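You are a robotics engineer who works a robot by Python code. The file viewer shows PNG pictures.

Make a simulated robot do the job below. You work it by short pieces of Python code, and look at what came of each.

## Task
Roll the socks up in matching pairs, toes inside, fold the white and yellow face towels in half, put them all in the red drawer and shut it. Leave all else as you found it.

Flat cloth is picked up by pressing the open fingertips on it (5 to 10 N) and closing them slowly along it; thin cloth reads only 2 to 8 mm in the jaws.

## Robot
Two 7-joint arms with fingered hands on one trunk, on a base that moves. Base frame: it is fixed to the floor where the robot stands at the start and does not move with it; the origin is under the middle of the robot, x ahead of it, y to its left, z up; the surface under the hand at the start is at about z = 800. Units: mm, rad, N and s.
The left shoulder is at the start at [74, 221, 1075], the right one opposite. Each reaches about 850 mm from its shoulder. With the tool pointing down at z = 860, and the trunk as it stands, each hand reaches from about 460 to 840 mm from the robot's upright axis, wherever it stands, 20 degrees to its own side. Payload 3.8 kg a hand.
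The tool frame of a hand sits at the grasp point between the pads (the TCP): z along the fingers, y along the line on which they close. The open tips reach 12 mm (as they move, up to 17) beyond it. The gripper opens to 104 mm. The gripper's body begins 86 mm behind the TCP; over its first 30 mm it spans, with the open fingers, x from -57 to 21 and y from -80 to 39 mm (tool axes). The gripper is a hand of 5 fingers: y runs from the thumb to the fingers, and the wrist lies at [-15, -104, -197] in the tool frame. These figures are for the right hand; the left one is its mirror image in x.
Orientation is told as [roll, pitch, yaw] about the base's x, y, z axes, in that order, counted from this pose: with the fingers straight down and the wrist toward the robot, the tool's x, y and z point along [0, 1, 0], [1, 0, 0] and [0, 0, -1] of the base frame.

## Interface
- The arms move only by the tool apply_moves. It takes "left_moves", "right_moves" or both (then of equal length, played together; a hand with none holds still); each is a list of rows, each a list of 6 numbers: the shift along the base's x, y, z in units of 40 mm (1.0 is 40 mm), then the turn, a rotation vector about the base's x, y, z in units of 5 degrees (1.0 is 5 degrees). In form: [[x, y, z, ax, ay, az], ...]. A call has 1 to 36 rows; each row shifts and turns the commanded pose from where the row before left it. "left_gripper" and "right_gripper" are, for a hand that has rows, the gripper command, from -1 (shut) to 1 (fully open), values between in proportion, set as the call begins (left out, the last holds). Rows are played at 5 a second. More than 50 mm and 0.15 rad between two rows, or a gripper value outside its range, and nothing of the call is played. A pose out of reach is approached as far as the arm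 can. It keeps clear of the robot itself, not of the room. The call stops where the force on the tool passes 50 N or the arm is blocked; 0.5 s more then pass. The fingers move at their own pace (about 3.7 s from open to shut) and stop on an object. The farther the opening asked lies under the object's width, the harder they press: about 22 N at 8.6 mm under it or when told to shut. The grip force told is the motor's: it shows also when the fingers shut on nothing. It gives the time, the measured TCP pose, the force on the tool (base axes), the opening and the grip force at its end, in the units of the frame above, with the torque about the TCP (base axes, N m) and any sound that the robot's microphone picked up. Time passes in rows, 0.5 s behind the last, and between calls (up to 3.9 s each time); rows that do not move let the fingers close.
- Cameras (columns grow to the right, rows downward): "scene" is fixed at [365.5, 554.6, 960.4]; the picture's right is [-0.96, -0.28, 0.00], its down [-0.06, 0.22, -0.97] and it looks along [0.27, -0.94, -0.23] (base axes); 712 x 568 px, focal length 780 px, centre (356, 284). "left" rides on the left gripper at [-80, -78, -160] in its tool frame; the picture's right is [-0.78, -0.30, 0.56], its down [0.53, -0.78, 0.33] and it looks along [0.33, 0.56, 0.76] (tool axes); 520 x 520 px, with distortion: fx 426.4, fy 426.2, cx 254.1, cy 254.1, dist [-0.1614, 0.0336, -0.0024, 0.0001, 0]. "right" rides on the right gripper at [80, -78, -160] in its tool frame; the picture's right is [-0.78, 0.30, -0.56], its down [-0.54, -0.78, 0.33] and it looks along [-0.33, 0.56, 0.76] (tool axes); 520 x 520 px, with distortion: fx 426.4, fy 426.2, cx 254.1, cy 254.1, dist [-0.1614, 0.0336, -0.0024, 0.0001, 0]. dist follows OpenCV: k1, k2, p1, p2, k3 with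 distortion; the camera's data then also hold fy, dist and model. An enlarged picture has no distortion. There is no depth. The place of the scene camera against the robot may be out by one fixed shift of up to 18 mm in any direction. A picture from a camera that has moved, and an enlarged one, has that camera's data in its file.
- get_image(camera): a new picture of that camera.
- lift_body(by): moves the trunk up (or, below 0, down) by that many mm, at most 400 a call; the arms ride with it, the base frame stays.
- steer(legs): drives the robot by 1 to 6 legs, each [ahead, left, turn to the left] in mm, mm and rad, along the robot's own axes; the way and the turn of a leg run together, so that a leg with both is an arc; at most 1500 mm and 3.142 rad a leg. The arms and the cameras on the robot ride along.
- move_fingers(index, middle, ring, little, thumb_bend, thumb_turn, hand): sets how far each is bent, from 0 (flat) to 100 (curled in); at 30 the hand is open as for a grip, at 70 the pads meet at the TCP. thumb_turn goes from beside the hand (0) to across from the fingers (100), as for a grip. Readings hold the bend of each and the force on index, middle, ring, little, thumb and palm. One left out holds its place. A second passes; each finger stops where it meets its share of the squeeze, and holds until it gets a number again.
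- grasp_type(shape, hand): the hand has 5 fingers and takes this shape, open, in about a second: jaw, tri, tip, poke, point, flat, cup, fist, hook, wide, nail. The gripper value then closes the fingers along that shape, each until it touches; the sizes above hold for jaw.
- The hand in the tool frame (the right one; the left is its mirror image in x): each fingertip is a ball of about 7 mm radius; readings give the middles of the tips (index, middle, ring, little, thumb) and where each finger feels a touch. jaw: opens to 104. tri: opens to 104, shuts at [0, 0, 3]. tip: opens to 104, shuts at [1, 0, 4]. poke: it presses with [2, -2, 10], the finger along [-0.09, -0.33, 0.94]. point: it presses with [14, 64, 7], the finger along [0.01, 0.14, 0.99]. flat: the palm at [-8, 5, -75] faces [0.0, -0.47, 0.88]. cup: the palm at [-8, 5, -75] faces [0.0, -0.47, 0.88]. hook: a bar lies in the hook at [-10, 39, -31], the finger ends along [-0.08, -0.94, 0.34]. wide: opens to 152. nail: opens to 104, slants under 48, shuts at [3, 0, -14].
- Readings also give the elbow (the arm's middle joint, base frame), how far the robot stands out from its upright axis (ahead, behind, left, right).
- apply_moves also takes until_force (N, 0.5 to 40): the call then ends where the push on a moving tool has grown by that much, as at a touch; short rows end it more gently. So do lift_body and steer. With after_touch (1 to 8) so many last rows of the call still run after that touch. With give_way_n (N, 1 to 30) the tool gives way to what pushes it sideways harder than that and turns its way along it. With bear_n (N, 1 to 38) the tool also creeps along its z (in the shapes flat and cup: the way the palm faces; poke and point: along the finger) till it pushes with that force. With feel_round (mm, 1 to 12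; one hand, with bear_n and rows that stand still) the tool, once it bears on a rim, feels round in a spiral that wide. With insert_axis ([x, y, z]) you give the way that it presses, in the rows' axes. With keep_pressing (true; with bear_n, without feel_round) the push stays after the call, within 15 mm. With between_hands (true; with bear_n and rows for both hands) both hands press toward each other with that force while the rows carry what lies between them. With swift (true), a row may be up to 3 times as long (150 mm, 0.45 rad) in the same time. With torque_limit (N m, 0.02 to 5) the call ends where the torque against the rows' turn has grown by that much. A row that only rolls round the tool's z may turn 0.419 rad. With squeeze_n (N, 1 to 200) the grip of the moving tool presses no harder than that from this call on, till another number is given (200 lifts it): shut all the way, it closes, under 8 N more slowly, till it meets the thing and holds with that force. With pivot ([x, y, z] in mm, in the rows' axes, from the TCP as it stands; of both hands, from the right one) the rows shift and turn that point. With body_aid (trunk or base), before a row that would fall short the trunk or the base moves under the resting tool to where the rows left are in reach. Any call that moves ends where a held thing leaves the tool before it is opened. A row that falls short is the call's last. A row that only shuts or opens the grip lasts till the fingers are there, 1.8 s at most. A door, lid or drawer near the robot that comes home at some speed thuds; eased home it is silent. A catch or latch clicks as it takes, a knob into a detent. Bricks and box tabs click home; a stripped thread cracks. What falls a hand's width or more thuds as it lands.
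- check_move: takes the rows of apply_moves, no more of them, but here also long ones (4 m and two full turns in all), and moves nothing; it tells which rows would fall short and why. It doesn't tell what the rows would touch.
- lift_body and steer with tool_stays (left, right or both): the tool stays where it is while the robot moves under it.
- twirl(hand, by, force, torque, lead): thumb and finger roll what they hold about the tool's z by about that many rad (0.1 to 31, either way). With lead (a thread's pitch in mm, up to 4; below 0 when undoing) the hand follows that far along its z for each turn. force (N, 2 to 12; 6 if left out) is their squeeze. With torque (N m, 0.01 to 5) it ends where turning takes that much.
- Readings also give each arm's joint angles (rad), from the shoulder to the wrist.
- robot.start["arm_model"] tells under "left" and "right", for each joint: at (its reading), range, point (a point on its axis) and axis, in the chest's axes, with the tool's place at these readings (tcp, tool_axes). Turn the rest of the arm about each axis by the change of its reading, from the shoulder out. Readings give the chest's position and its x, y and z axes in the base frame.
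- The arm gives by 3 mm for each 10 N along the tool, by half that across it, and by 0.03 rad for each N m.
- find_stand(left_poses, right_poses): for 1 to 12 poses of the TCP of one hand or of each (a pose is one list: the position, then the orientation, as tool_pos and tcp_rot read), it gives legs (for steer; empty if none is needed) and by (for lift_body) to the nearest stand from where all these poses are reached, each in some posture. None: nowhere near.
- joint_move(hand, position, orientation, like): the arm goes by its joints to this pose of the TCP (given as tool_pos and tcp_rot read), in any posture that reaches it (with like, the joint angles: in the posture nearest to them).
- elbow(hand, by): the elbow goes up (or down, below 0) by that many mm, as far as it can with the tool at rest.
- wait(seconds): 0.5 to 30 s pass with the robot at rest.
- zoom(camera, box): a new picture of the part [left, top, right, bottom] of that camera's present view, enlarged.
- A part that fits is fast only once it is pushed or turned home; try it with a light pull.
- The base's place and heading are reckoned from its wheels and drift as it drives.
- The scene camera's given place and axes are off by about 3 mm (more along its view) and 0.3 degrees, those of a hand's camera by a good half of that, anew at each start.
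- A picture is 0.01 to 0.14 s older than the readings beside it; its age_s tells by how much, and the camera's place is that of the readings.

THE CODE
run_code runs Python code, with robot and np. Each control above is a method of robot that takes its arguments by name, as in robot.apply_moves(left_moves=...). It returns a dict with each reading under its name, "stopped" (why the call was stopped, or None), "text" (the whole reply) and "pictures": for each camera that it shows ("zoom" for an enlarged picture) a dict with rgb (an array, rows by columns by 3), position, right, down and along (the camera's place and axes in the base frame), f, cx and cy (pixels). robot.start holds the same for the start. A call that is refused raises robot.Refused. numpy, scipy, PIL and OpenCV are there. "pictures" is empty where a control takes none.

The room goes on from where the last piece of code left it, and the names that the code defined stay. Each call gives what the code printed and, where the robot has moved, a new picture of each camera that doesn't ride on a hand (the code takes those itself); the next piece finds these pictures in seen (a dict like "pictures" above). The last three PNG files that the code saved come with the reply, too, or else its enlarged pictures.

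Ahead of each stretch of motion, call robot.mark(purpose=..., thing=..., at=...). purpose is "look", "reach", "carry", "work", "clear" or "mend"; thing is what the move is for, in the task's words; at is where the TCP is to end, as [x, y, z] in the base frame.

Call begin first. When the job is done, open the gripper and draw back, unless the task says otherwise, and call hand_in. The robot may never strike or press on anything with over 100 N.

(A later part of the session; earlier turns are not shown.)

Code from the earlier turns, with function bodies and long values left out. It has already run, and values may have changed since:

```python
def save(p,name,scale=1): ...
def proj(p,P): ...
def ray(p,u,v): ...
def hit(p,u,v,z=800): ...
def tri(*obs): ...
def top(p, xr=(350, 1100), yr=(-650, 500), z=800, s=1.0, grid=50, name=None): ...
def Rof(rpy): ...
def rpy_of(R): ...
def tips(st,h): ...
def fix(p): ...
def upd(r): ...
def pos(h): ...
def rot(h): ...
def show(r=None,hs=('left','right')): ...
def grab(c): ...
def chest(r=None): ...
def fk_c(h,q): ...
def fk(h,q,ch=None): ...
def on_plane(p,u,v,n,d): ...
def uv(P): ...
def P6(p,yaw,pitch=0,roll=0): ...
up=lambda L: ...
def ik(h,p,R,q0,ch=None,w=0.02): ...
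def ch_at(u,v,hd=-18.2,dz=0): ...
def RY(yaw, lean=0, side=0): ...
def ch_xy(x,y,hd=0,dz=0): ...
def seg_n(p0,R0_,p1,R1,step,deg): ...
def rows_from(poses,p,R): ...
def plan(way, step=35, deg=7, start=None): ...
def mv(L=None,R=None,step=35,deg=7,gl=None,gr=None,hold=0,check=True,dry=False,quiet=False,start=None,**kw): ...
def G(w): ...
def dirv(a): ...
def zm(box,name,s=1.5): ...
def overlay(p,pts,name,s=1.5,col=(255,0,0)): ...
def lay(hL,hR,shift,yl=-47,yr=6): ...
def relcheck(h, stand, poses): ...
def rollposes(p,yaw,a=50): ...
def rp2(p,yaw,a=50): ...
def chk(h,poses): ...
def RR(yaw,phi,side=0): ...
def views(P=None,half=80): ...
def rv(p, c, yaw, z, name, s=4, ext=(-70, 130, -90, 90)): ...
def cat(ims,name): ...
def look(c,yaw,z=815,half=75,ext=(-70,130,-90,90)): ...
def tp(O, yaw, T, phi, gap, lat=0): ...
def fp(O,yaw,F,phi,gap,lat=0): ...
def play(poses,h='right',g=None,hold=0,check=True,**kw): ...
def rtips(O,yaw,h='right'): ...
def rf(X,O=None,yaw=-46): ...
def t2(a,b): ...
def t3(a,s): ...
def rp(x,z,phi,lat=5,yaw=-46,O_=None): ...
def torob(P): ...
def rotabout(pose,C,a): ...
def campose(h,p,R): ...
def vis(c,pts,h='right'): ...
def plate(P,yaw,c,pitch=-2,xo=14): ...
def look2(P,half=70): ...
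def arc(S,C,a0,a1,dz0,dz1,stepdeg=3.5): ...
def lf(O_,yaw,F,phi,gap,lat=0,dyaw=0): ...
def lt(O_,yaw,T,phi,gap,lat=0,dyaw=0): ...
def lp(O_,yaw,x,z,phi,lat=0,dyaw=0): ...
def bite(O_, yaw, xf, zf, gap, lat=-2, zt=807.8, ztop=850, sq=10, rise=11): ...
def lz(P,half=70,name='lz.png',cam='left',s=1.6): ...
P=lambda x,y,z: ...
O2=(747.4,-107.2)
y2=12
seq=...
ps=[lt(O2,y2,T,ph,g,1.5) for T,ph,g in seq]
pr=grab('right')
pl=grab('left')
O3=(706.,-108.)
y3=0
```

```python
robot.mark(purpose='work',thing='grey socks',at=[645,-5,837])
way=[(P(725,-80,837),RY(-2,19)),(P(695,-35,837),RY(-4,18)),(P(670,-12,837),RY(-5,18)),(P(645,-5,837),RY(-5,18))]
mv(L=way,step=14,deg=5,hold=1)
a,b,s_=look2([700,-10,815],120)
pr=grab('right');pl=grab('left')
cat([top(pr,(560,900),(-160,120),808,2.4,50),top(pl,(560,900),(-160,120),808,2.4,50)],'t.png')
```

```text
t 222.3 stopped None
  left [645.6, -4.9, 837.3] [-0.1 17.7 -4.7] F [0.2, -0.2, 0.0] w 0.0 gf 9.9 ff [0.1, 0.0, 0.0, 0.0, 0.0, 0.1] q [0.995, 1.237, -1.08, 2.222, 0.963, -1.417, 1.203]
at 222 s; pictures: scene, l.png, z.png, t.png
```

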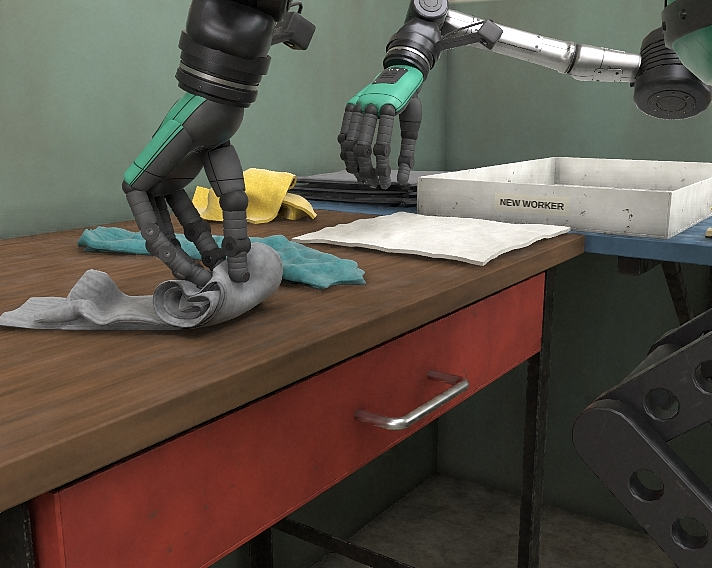

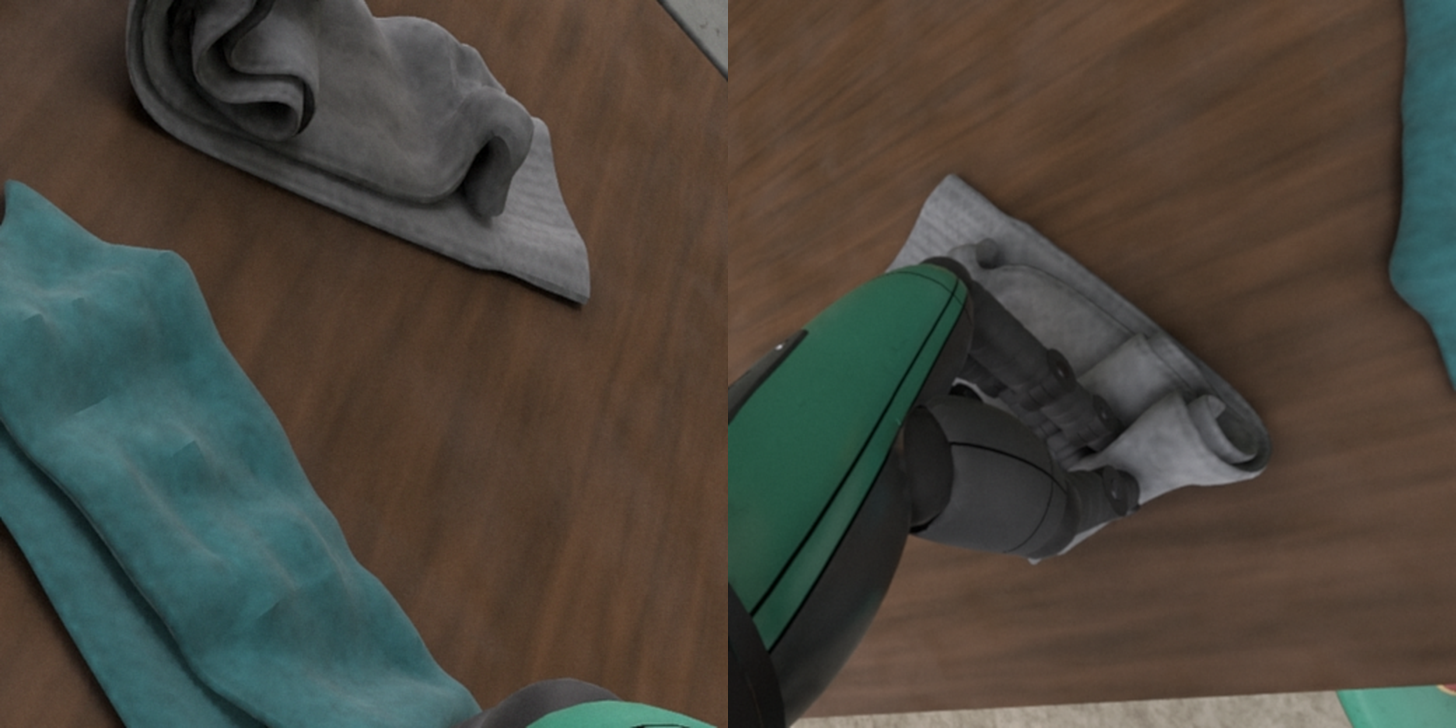

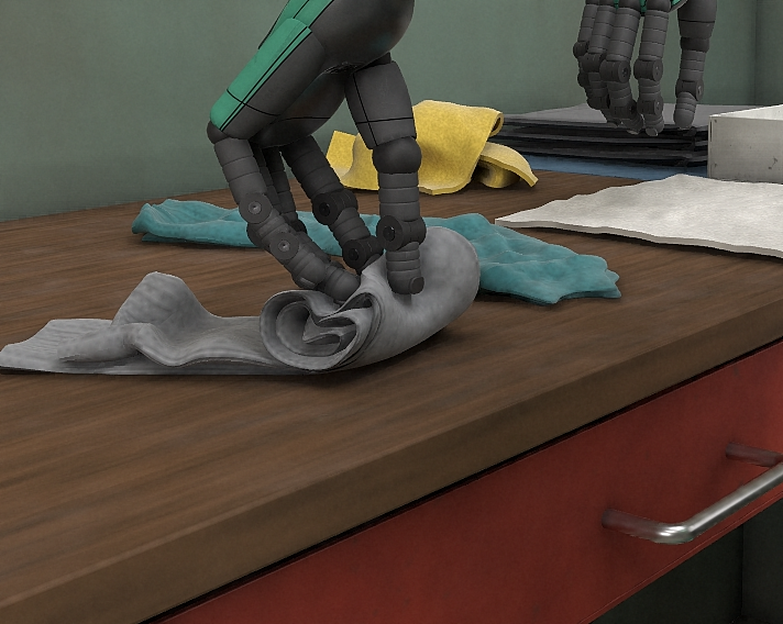

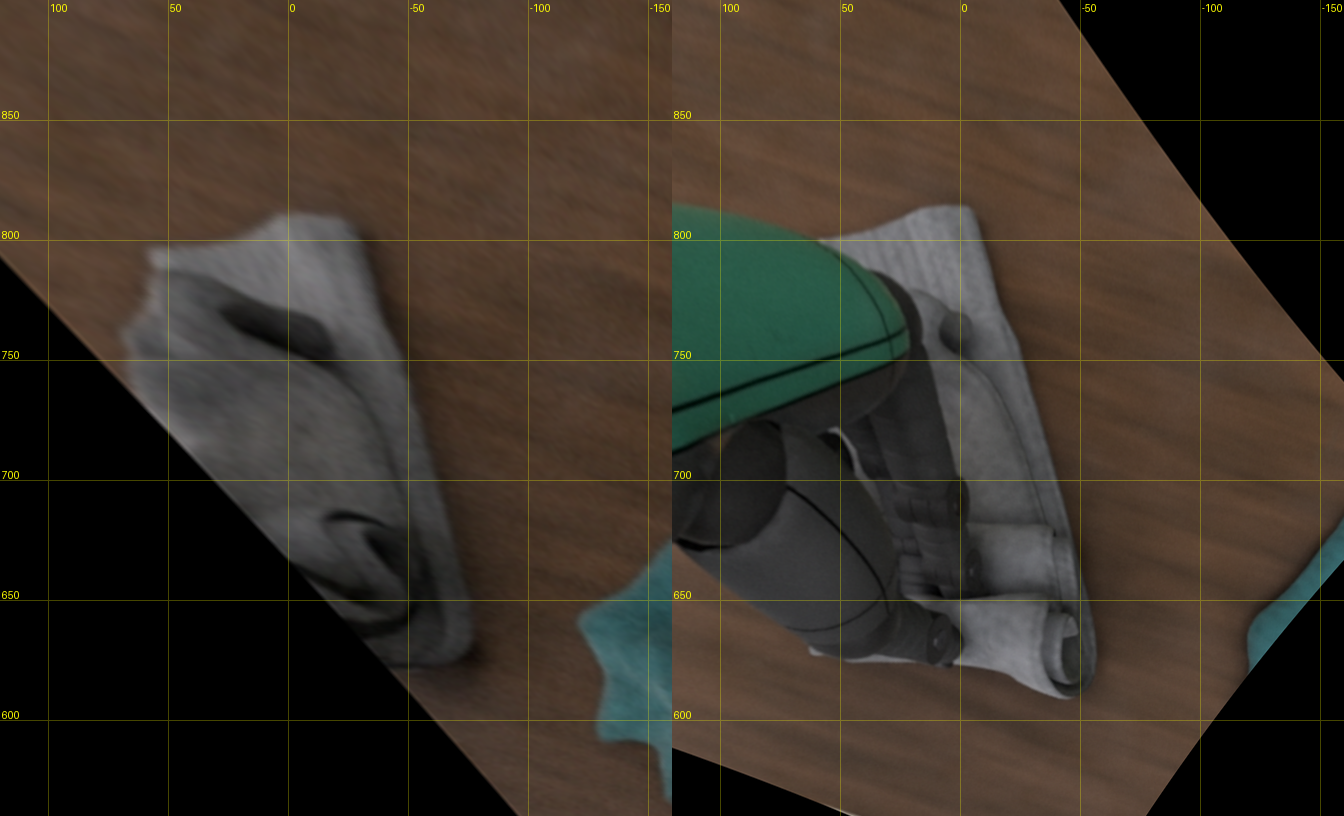

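```python
robot.mark(purpose='work',thing='grey socks',at=[740,12,832])
way=[(P(655,-4,848),RY(-2,24)),(P(673,-1,855),RY(1,30)),(P(694,3,854),RY(4,36)),(P(714,7,846),RY(7,41)),(P(730,10,837),RY(9,44)),(P(742,12,832),RY(10,45))]
mv(L=way,step=10,deg=5,hold=1)
a,b,s_=look2([730,10,815],110)
```

```text
t 225.5 stopped None
  left [741.7, 12.6, 831.4] [-0.2 45.4  9.4] F [0.0, -0.1, 0.1] w 0.0 gf 9.8 ff [0.0, 0.0, 0.0, 0.0, 0.0, 0.1] q [1.18, 0.885, -1.059, 1.368, 1.347, -1.672, 0.894]
at 226 s; pictures: scene, l.png, z.png
```

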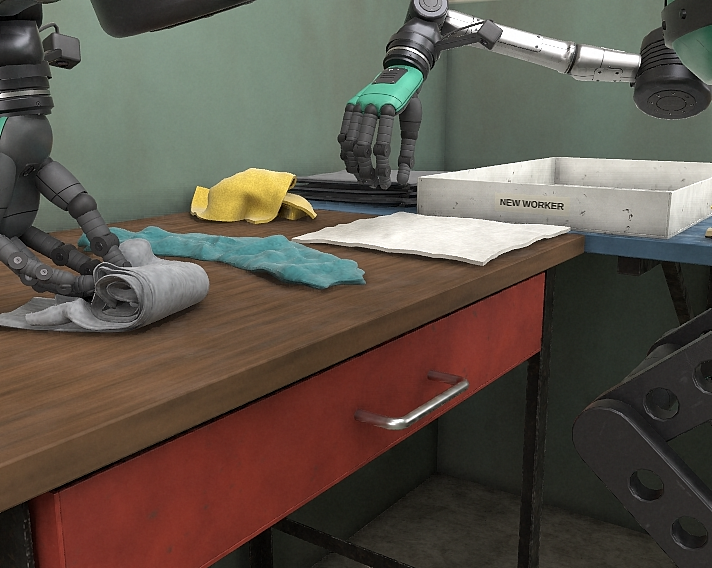

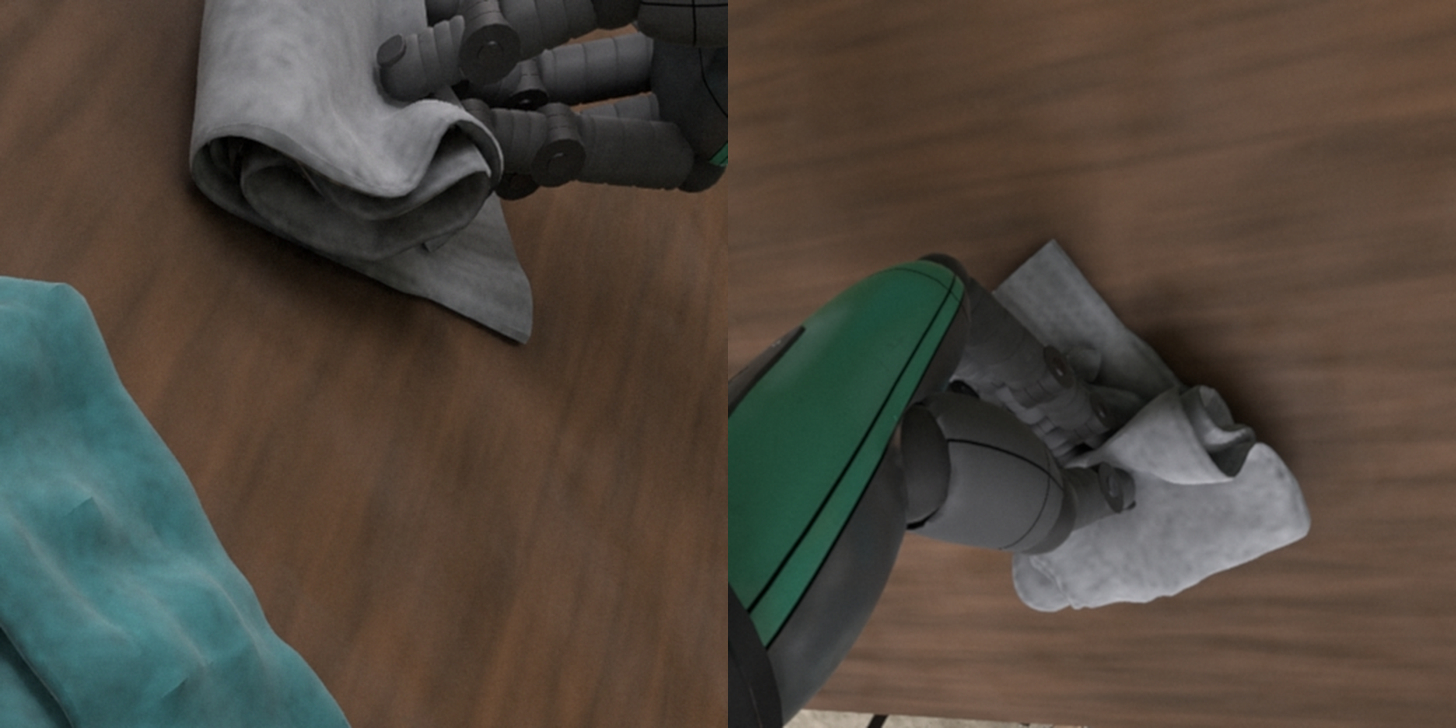

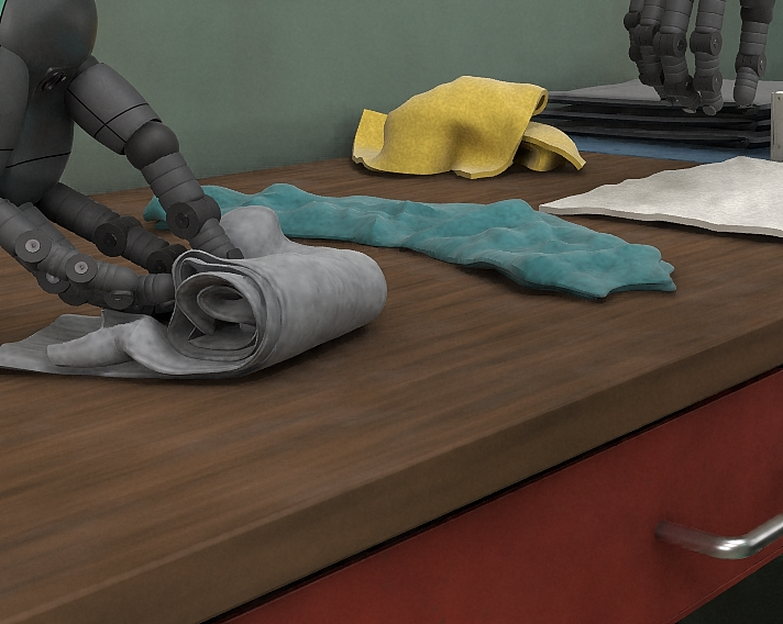

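```python
robot.mark(purpose='clear',thing='grey socks',at=[700,6,888])
def release(yaw,back=-45,dz=0,ph0=40):
    p=pos('left');O2=(p-20*dirv(yaw))[:2]
    seq=[((13,837),ph0,5.6),((17,835.5),34,11),((20,834.5),28,17),((22,834),22,22),((23,834),15,28),((23,843),8,34),((18,860),2,39),((5,874),-4,42),((-20,880),-8,42),((back,880),-10,42)]
    ps=[lt(O2,yaw,(T[0],T[1]+dz),ph,g,1.5) for T,ph,g in seq]
    play(ps,h='left',g=42,hold=1)
release(10,back=-50,dz=1.5)
a,b,s_=look2([730,10,815],110)
pr=grab('right');pl=grab('left')
cat([top(pr,(560,900),(-160,120),815,2.4,50),top(pl,(560,900),(-160,120),815,2.4,50)],'t.png')
```

```text
t 229.0 stopped None
  left [700.9, 6.5, 889.8] [ -0.2 -10.1  10.1] F [0.4, -0.2, 0.0] w 42.4 gf 0.1 ff [0.0, 0.0, 0.0, 0.0, 0.0, 0.0] q [1.047, 1.246, -1.154, 2.367, 0.449, -1.566, 1.587]
at 229 s; pictures: scene, l.png, z.png, t.png
```

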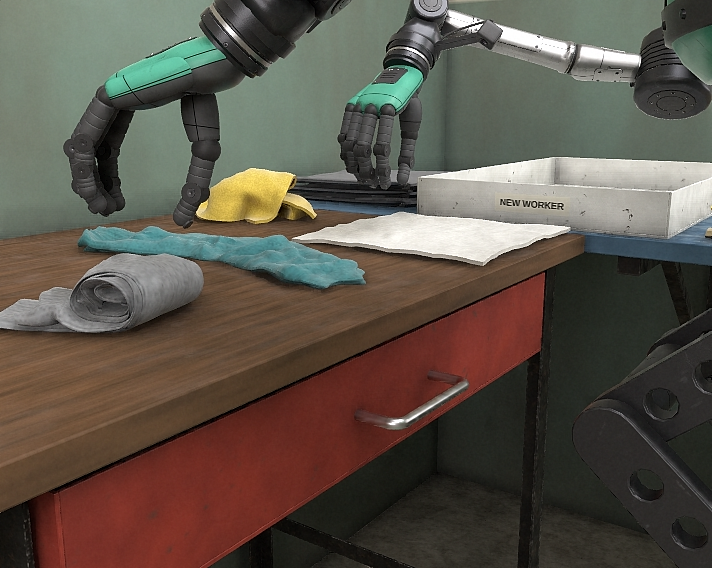

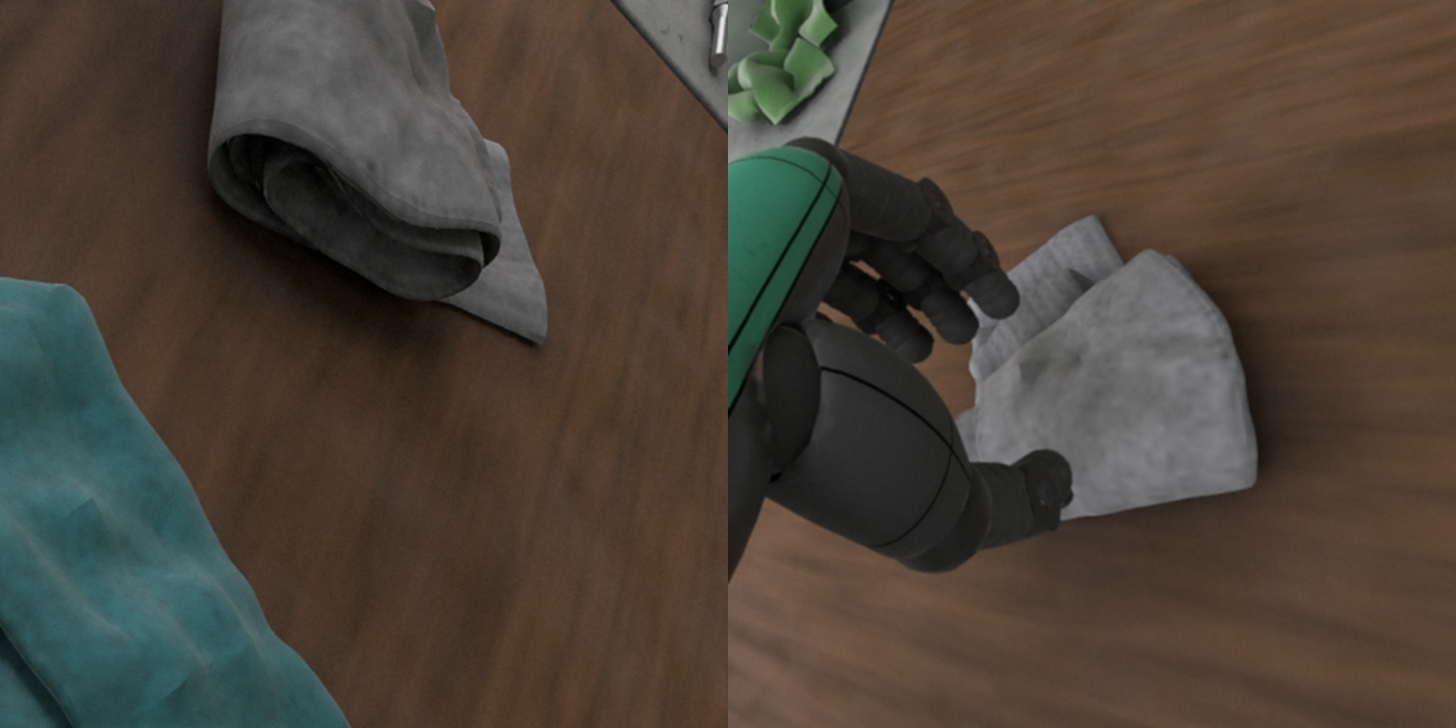

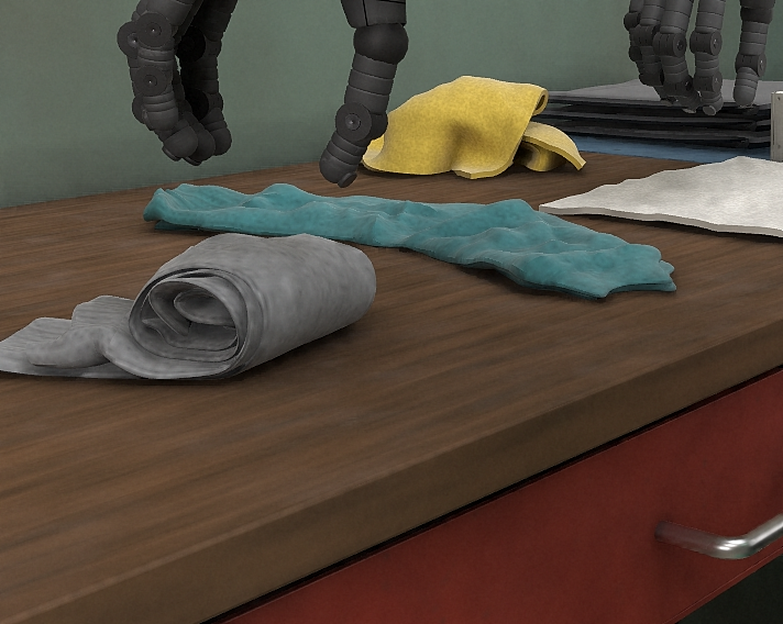

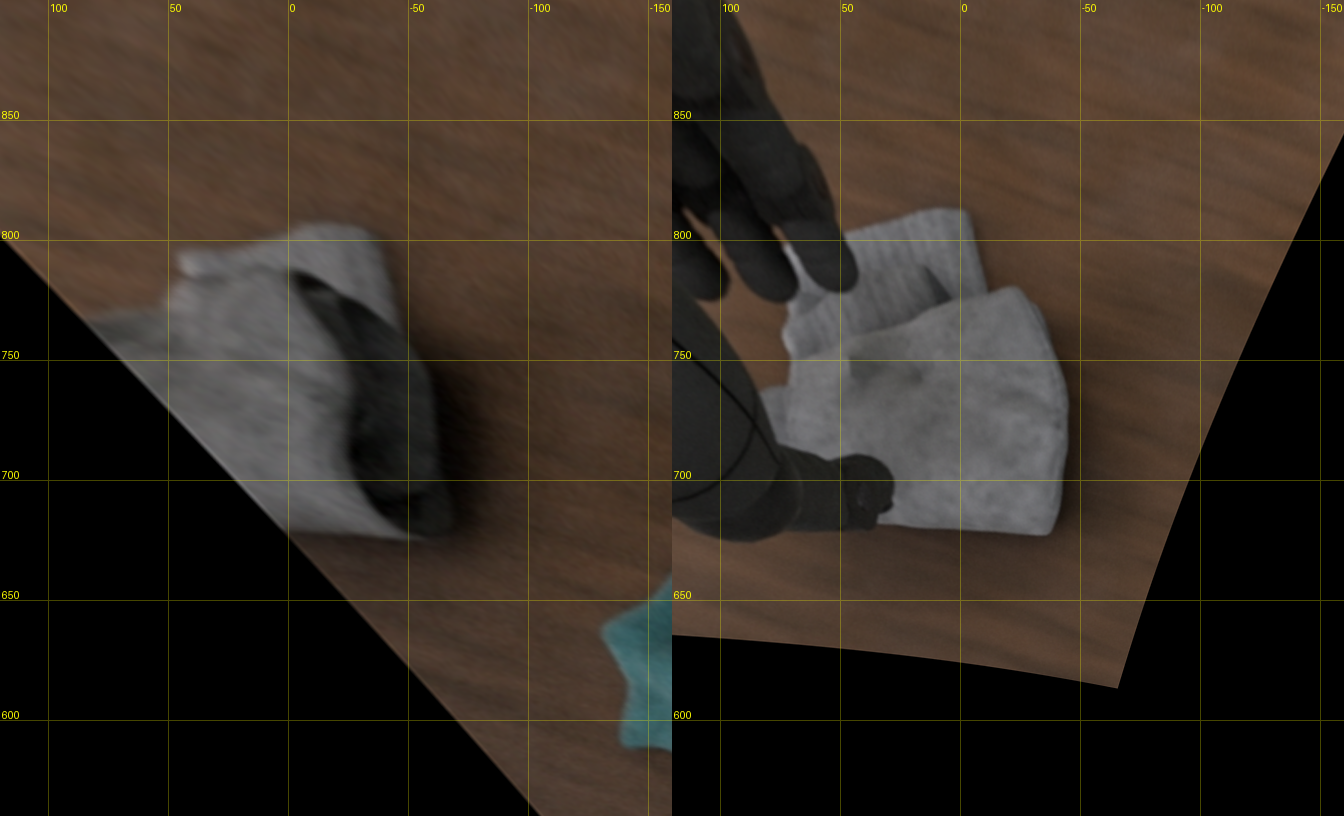

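```python
robot.mark(purpose='reach',thing='grey socks',at=[718,14,840])
O4=(682.,14.);y4=4
bite(O4,y4,39,825,42,lat=-2,ztop=868)
a,b,s_=look2([730,10,815],110)
```

```text
t 232.1 stopped None
  left [692.5, 12.1, 821.2] [  0.1 -19.3   4. ] F [-0.5, 0.7, 4.9] w 41.9 gf 0.1 ff [0.0, 0.0, 0.0, 0.0, 2.6, 0.0] q [0.85, 1.269, -1.307, 2.347, -0.012, -1.393, 1.721]
[[ 38.8  -8.4 826.8]
 [ 39.    9.1 826.2]
 [-15.7  -2.6 809.1]]
t 234.6 stopped None
  left [720.4, 15.3, 841.1] [ 0.  20.4  4. ] F [0.2, 0.0, -0.2] w 0.5 gf 10.2 ff [0.0, 0.1, 0.0, 0.0, 0.0, 0.1] q [1.159, 1.159, -1.161, 1.925, 1.07, -1.419, 1.14]
[[ 40.1  -6.9 835.9]
 [ 40.7  10.  836.4]
 [ 18.   -1.8 844.8]]
at 235 s; pictures: scene, l.png, z.png
```

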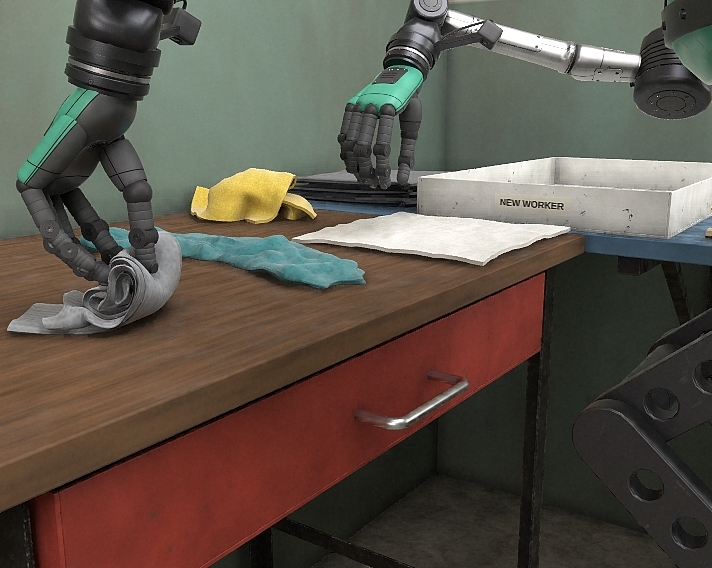

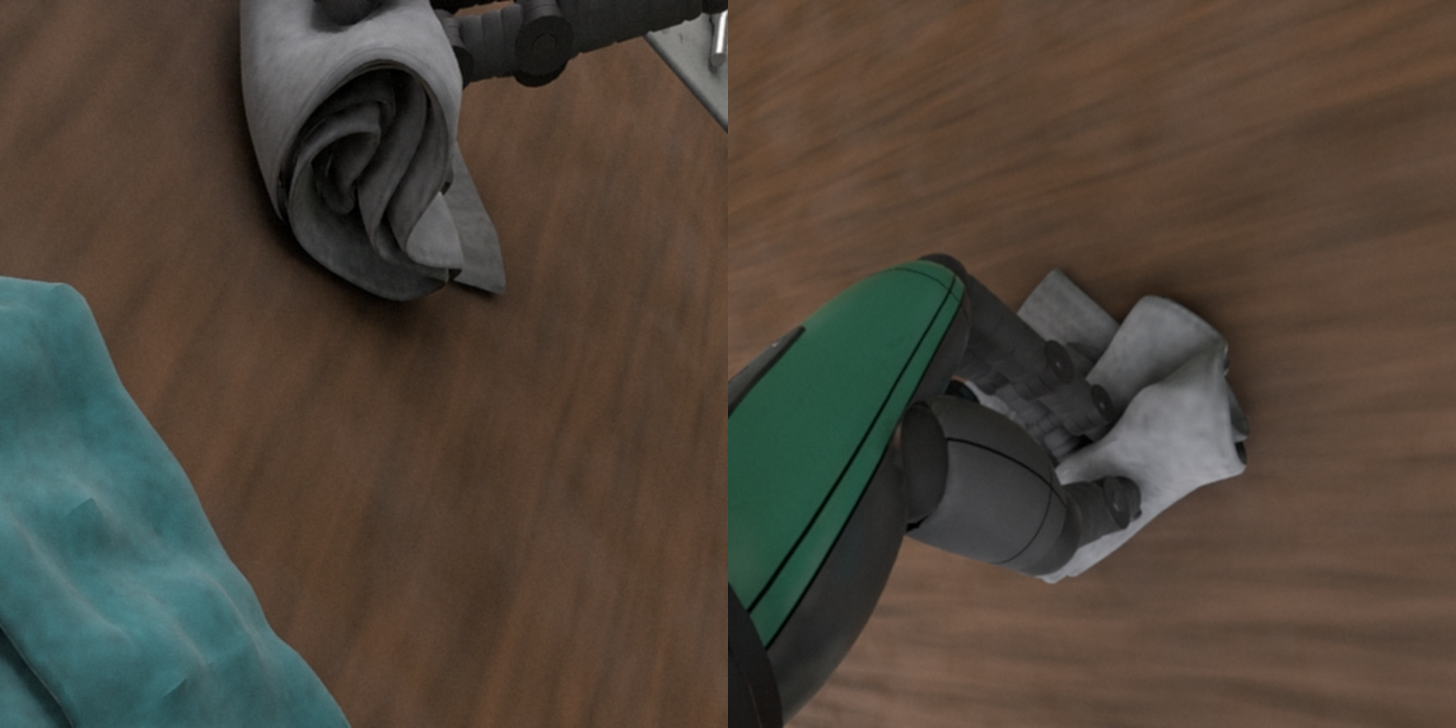

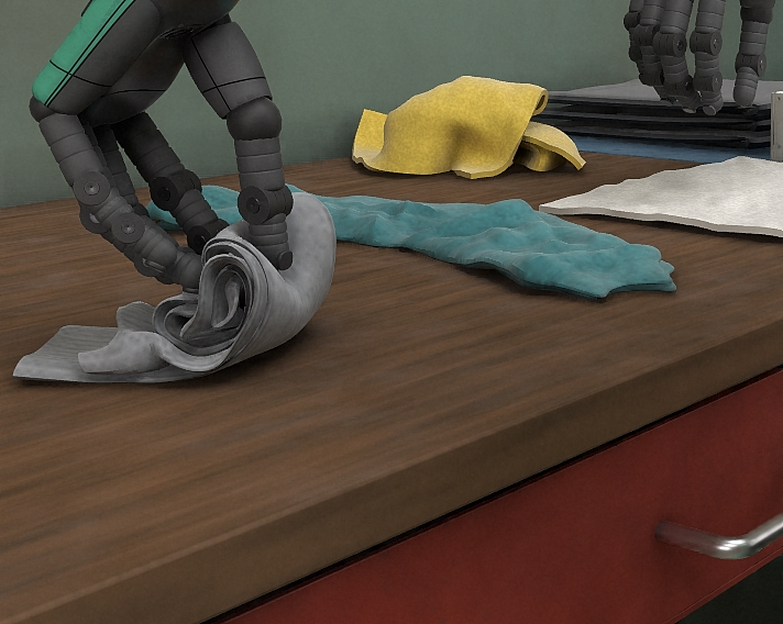

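```python
robot.mark(purpose='work',thing='grey socks',at=[762,56,834])
way=[(P(695,32,840),RY(4,20)),(P(668,42,840),RY(5,20)),(P(677,43,850),RY(6,25)),(P(694,46,857),RY(7,31)),(P(715,49,856),RY(8,37)),(P(735,52,848),RY(9,42)),(P(751,55,839),RY(10,45)),(P(762,57,834),RY(10,46))]
mv(L=way,step=[14,14,10,10,10,10,10,10],deg=5,hold=1)
a,b,s_=look2([740,55,815],110)
```

```text
t 240.0 stopped None
  left [761.7, 56.6, 833.5] [ 0.  46.   9.9] F [-0.2, -0.1, 0.1] w 0.0 gf 10.0 ff [0.0, 0.1, 0.0, 0.1, 0.0, 0.0] q [1.23, 0.927, -1.108, 1.26, 1.389, -1.656, 0.771]
at 241 s; pictures: scene, l.png, z.png
```

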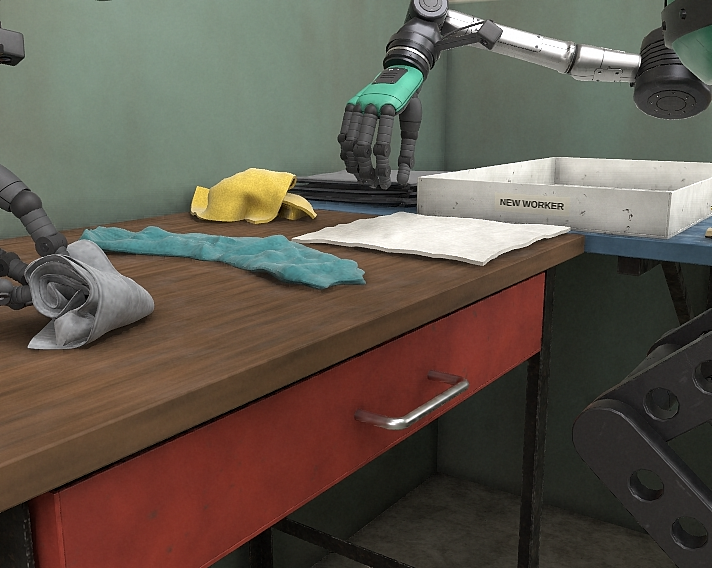

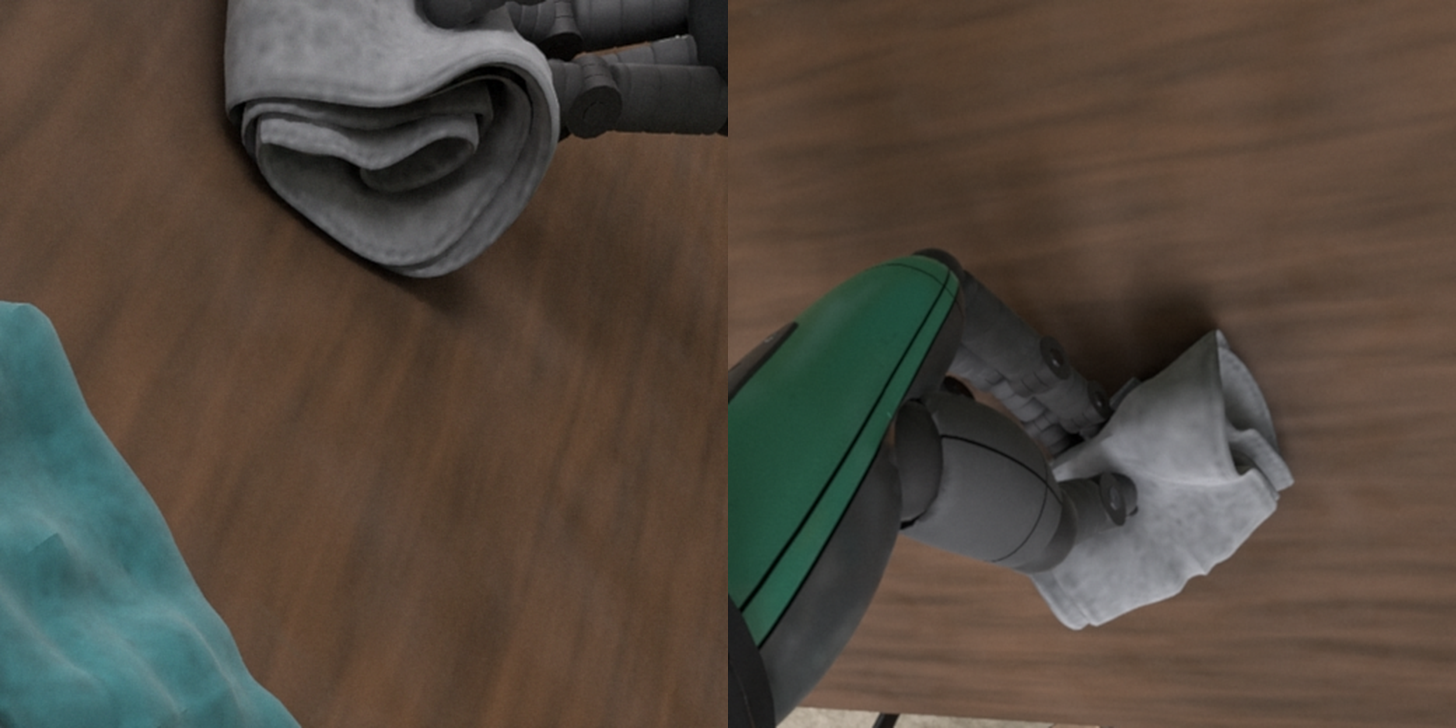

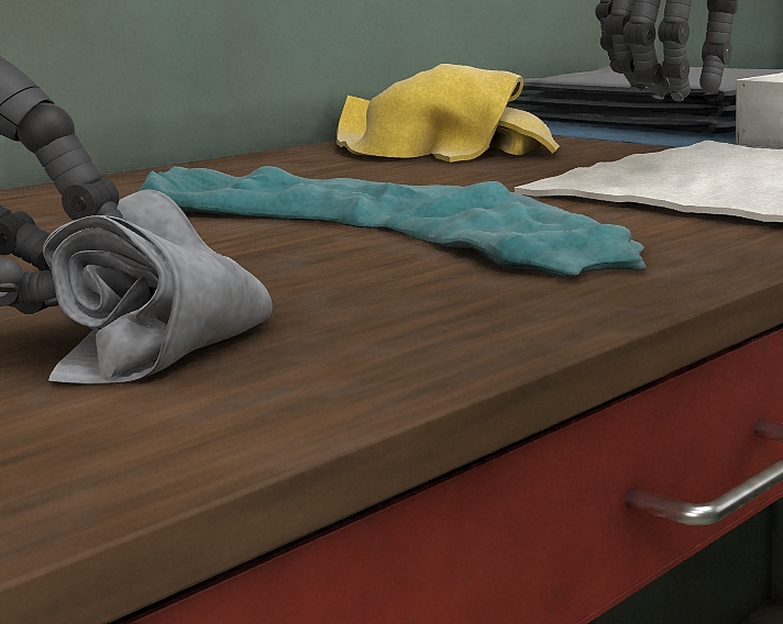

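```python
robot.mark(purpose='clear',thing='grey socks',at=[715,48,895])
release(10,back=-55,dz=5)
a,b,s_=look2([740,55,815],110)
pr=grab('right');pl=grab('left')
cat([top(pr,(560,900),(-100,180),820,2.4,50),top(pl,(560,900),(-100,180),820,2.4,50)],'t.png')
```

```text
t 243.6 stopped None
  left [715.0, 49.9, 893.2] [  0.2 -10.2  10. ] F [0.1, -0.3, -0.4] w 42.7 gf 0.1 ff [0.1, 0.0, 0.0, 0.0, 0.0, 0.1] q [1.061, 1.408, -1.166, 2.361, 0.501, -1.414, 1.553]
at 244 s; pictures: scene, l.png, z.png, t.png
```

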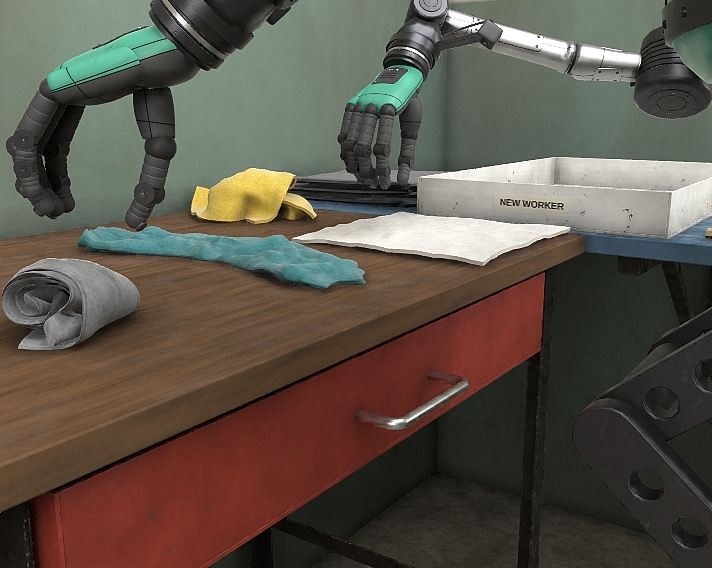

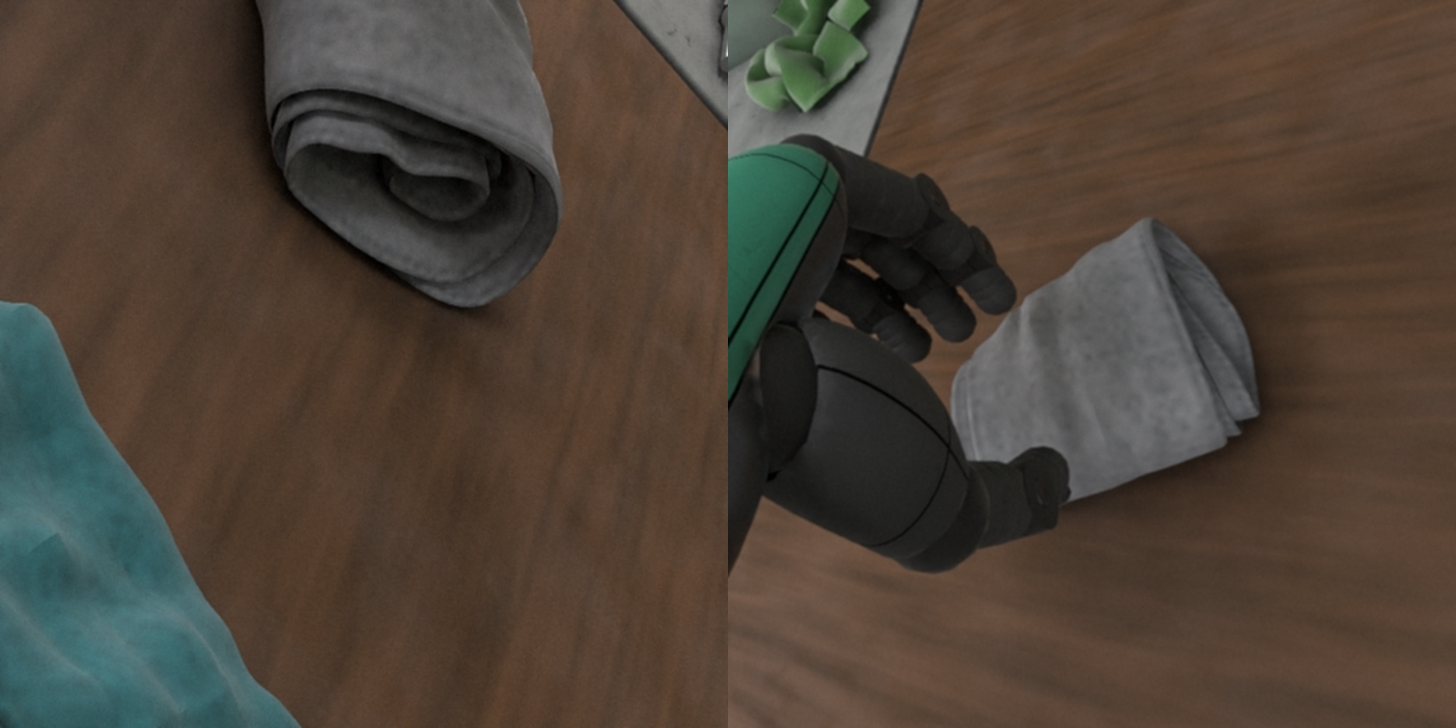

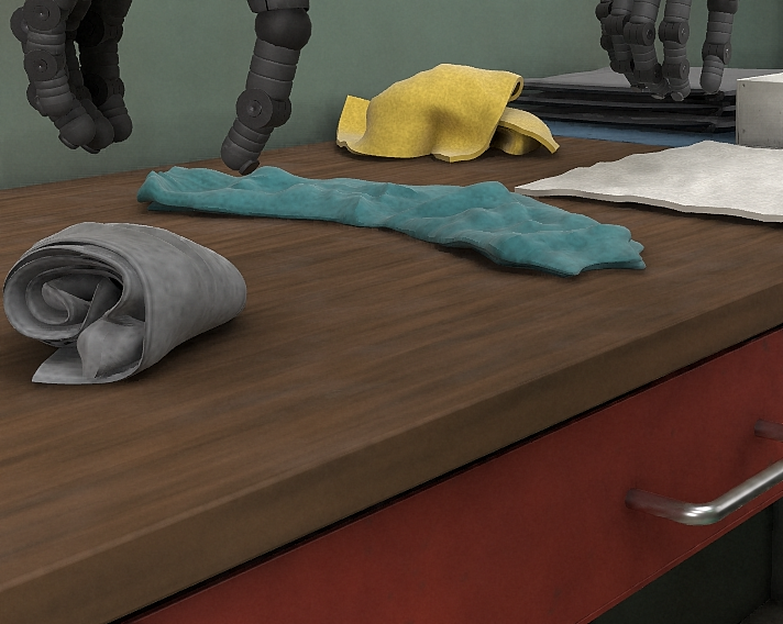

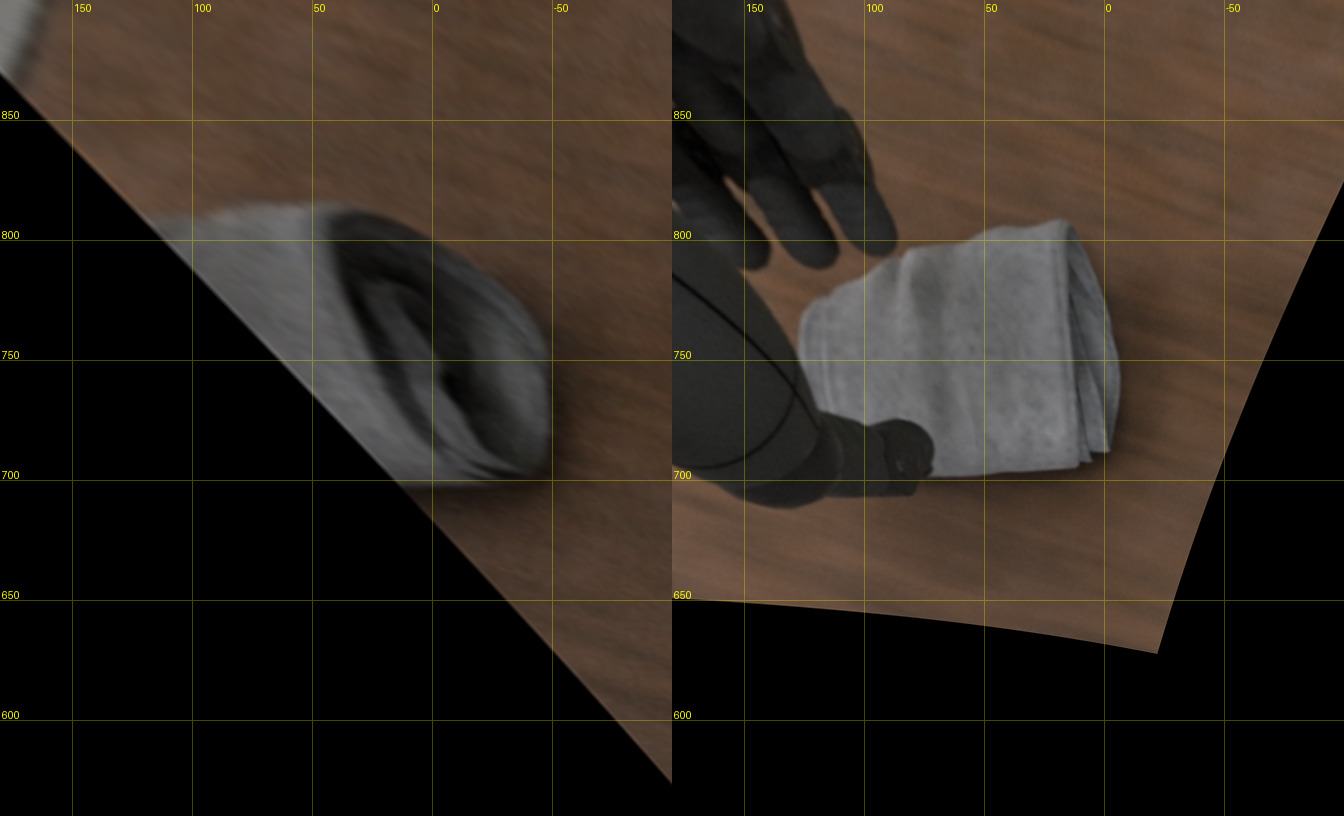

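```python
robot.mark(purpose='reach',thing='teal socks',at=[592,-137,875])
mv(L=[(P(650,-50,900),RY(-15,-5)),(P(590,-136,880),RY(-41,0))],R=[(P(585,-440,885),RY(70)),(P(570,-470,890),RY(68))],step=25,deg=6,gl=G(34),hold=1)
pr=grab('right');pl=grab('left')
cat([top(pr,(500,980),(-380,-40),810,2.0,50),top(pl,(500,980),(-380,-40),810,2.0,50)],'t.png')
a,b,s_=look2([610,-150,810],100)
```

```text
t 246.3 stopped None
  left [590.4, -136.3, 879.8] [ -0.1   0.1 -41.2] F [0.1, -0.2, -0.1] w 34.8 gf 0.1 ff [0.0, 0.0, 0.1, 0.0, 0.0, 0.0] q [1.152, 1.047, -1.255, 2.421, 0.731, -1.269, 0.981]
  right [569.5, -470.5, 889.6] [ 0.   0.1 68. ] F [0.2, -0.1, 0.1] w 35.1 gf 0.0 ff [0.0, 0.1, 0.1, 0.0, 0.0, 0.0] q [0.888, 0.949, -0.632, 1.669, 1.693, -1.473, -1.023]
at 246 s; pictures: scene, t.png, l.png, z.png
```

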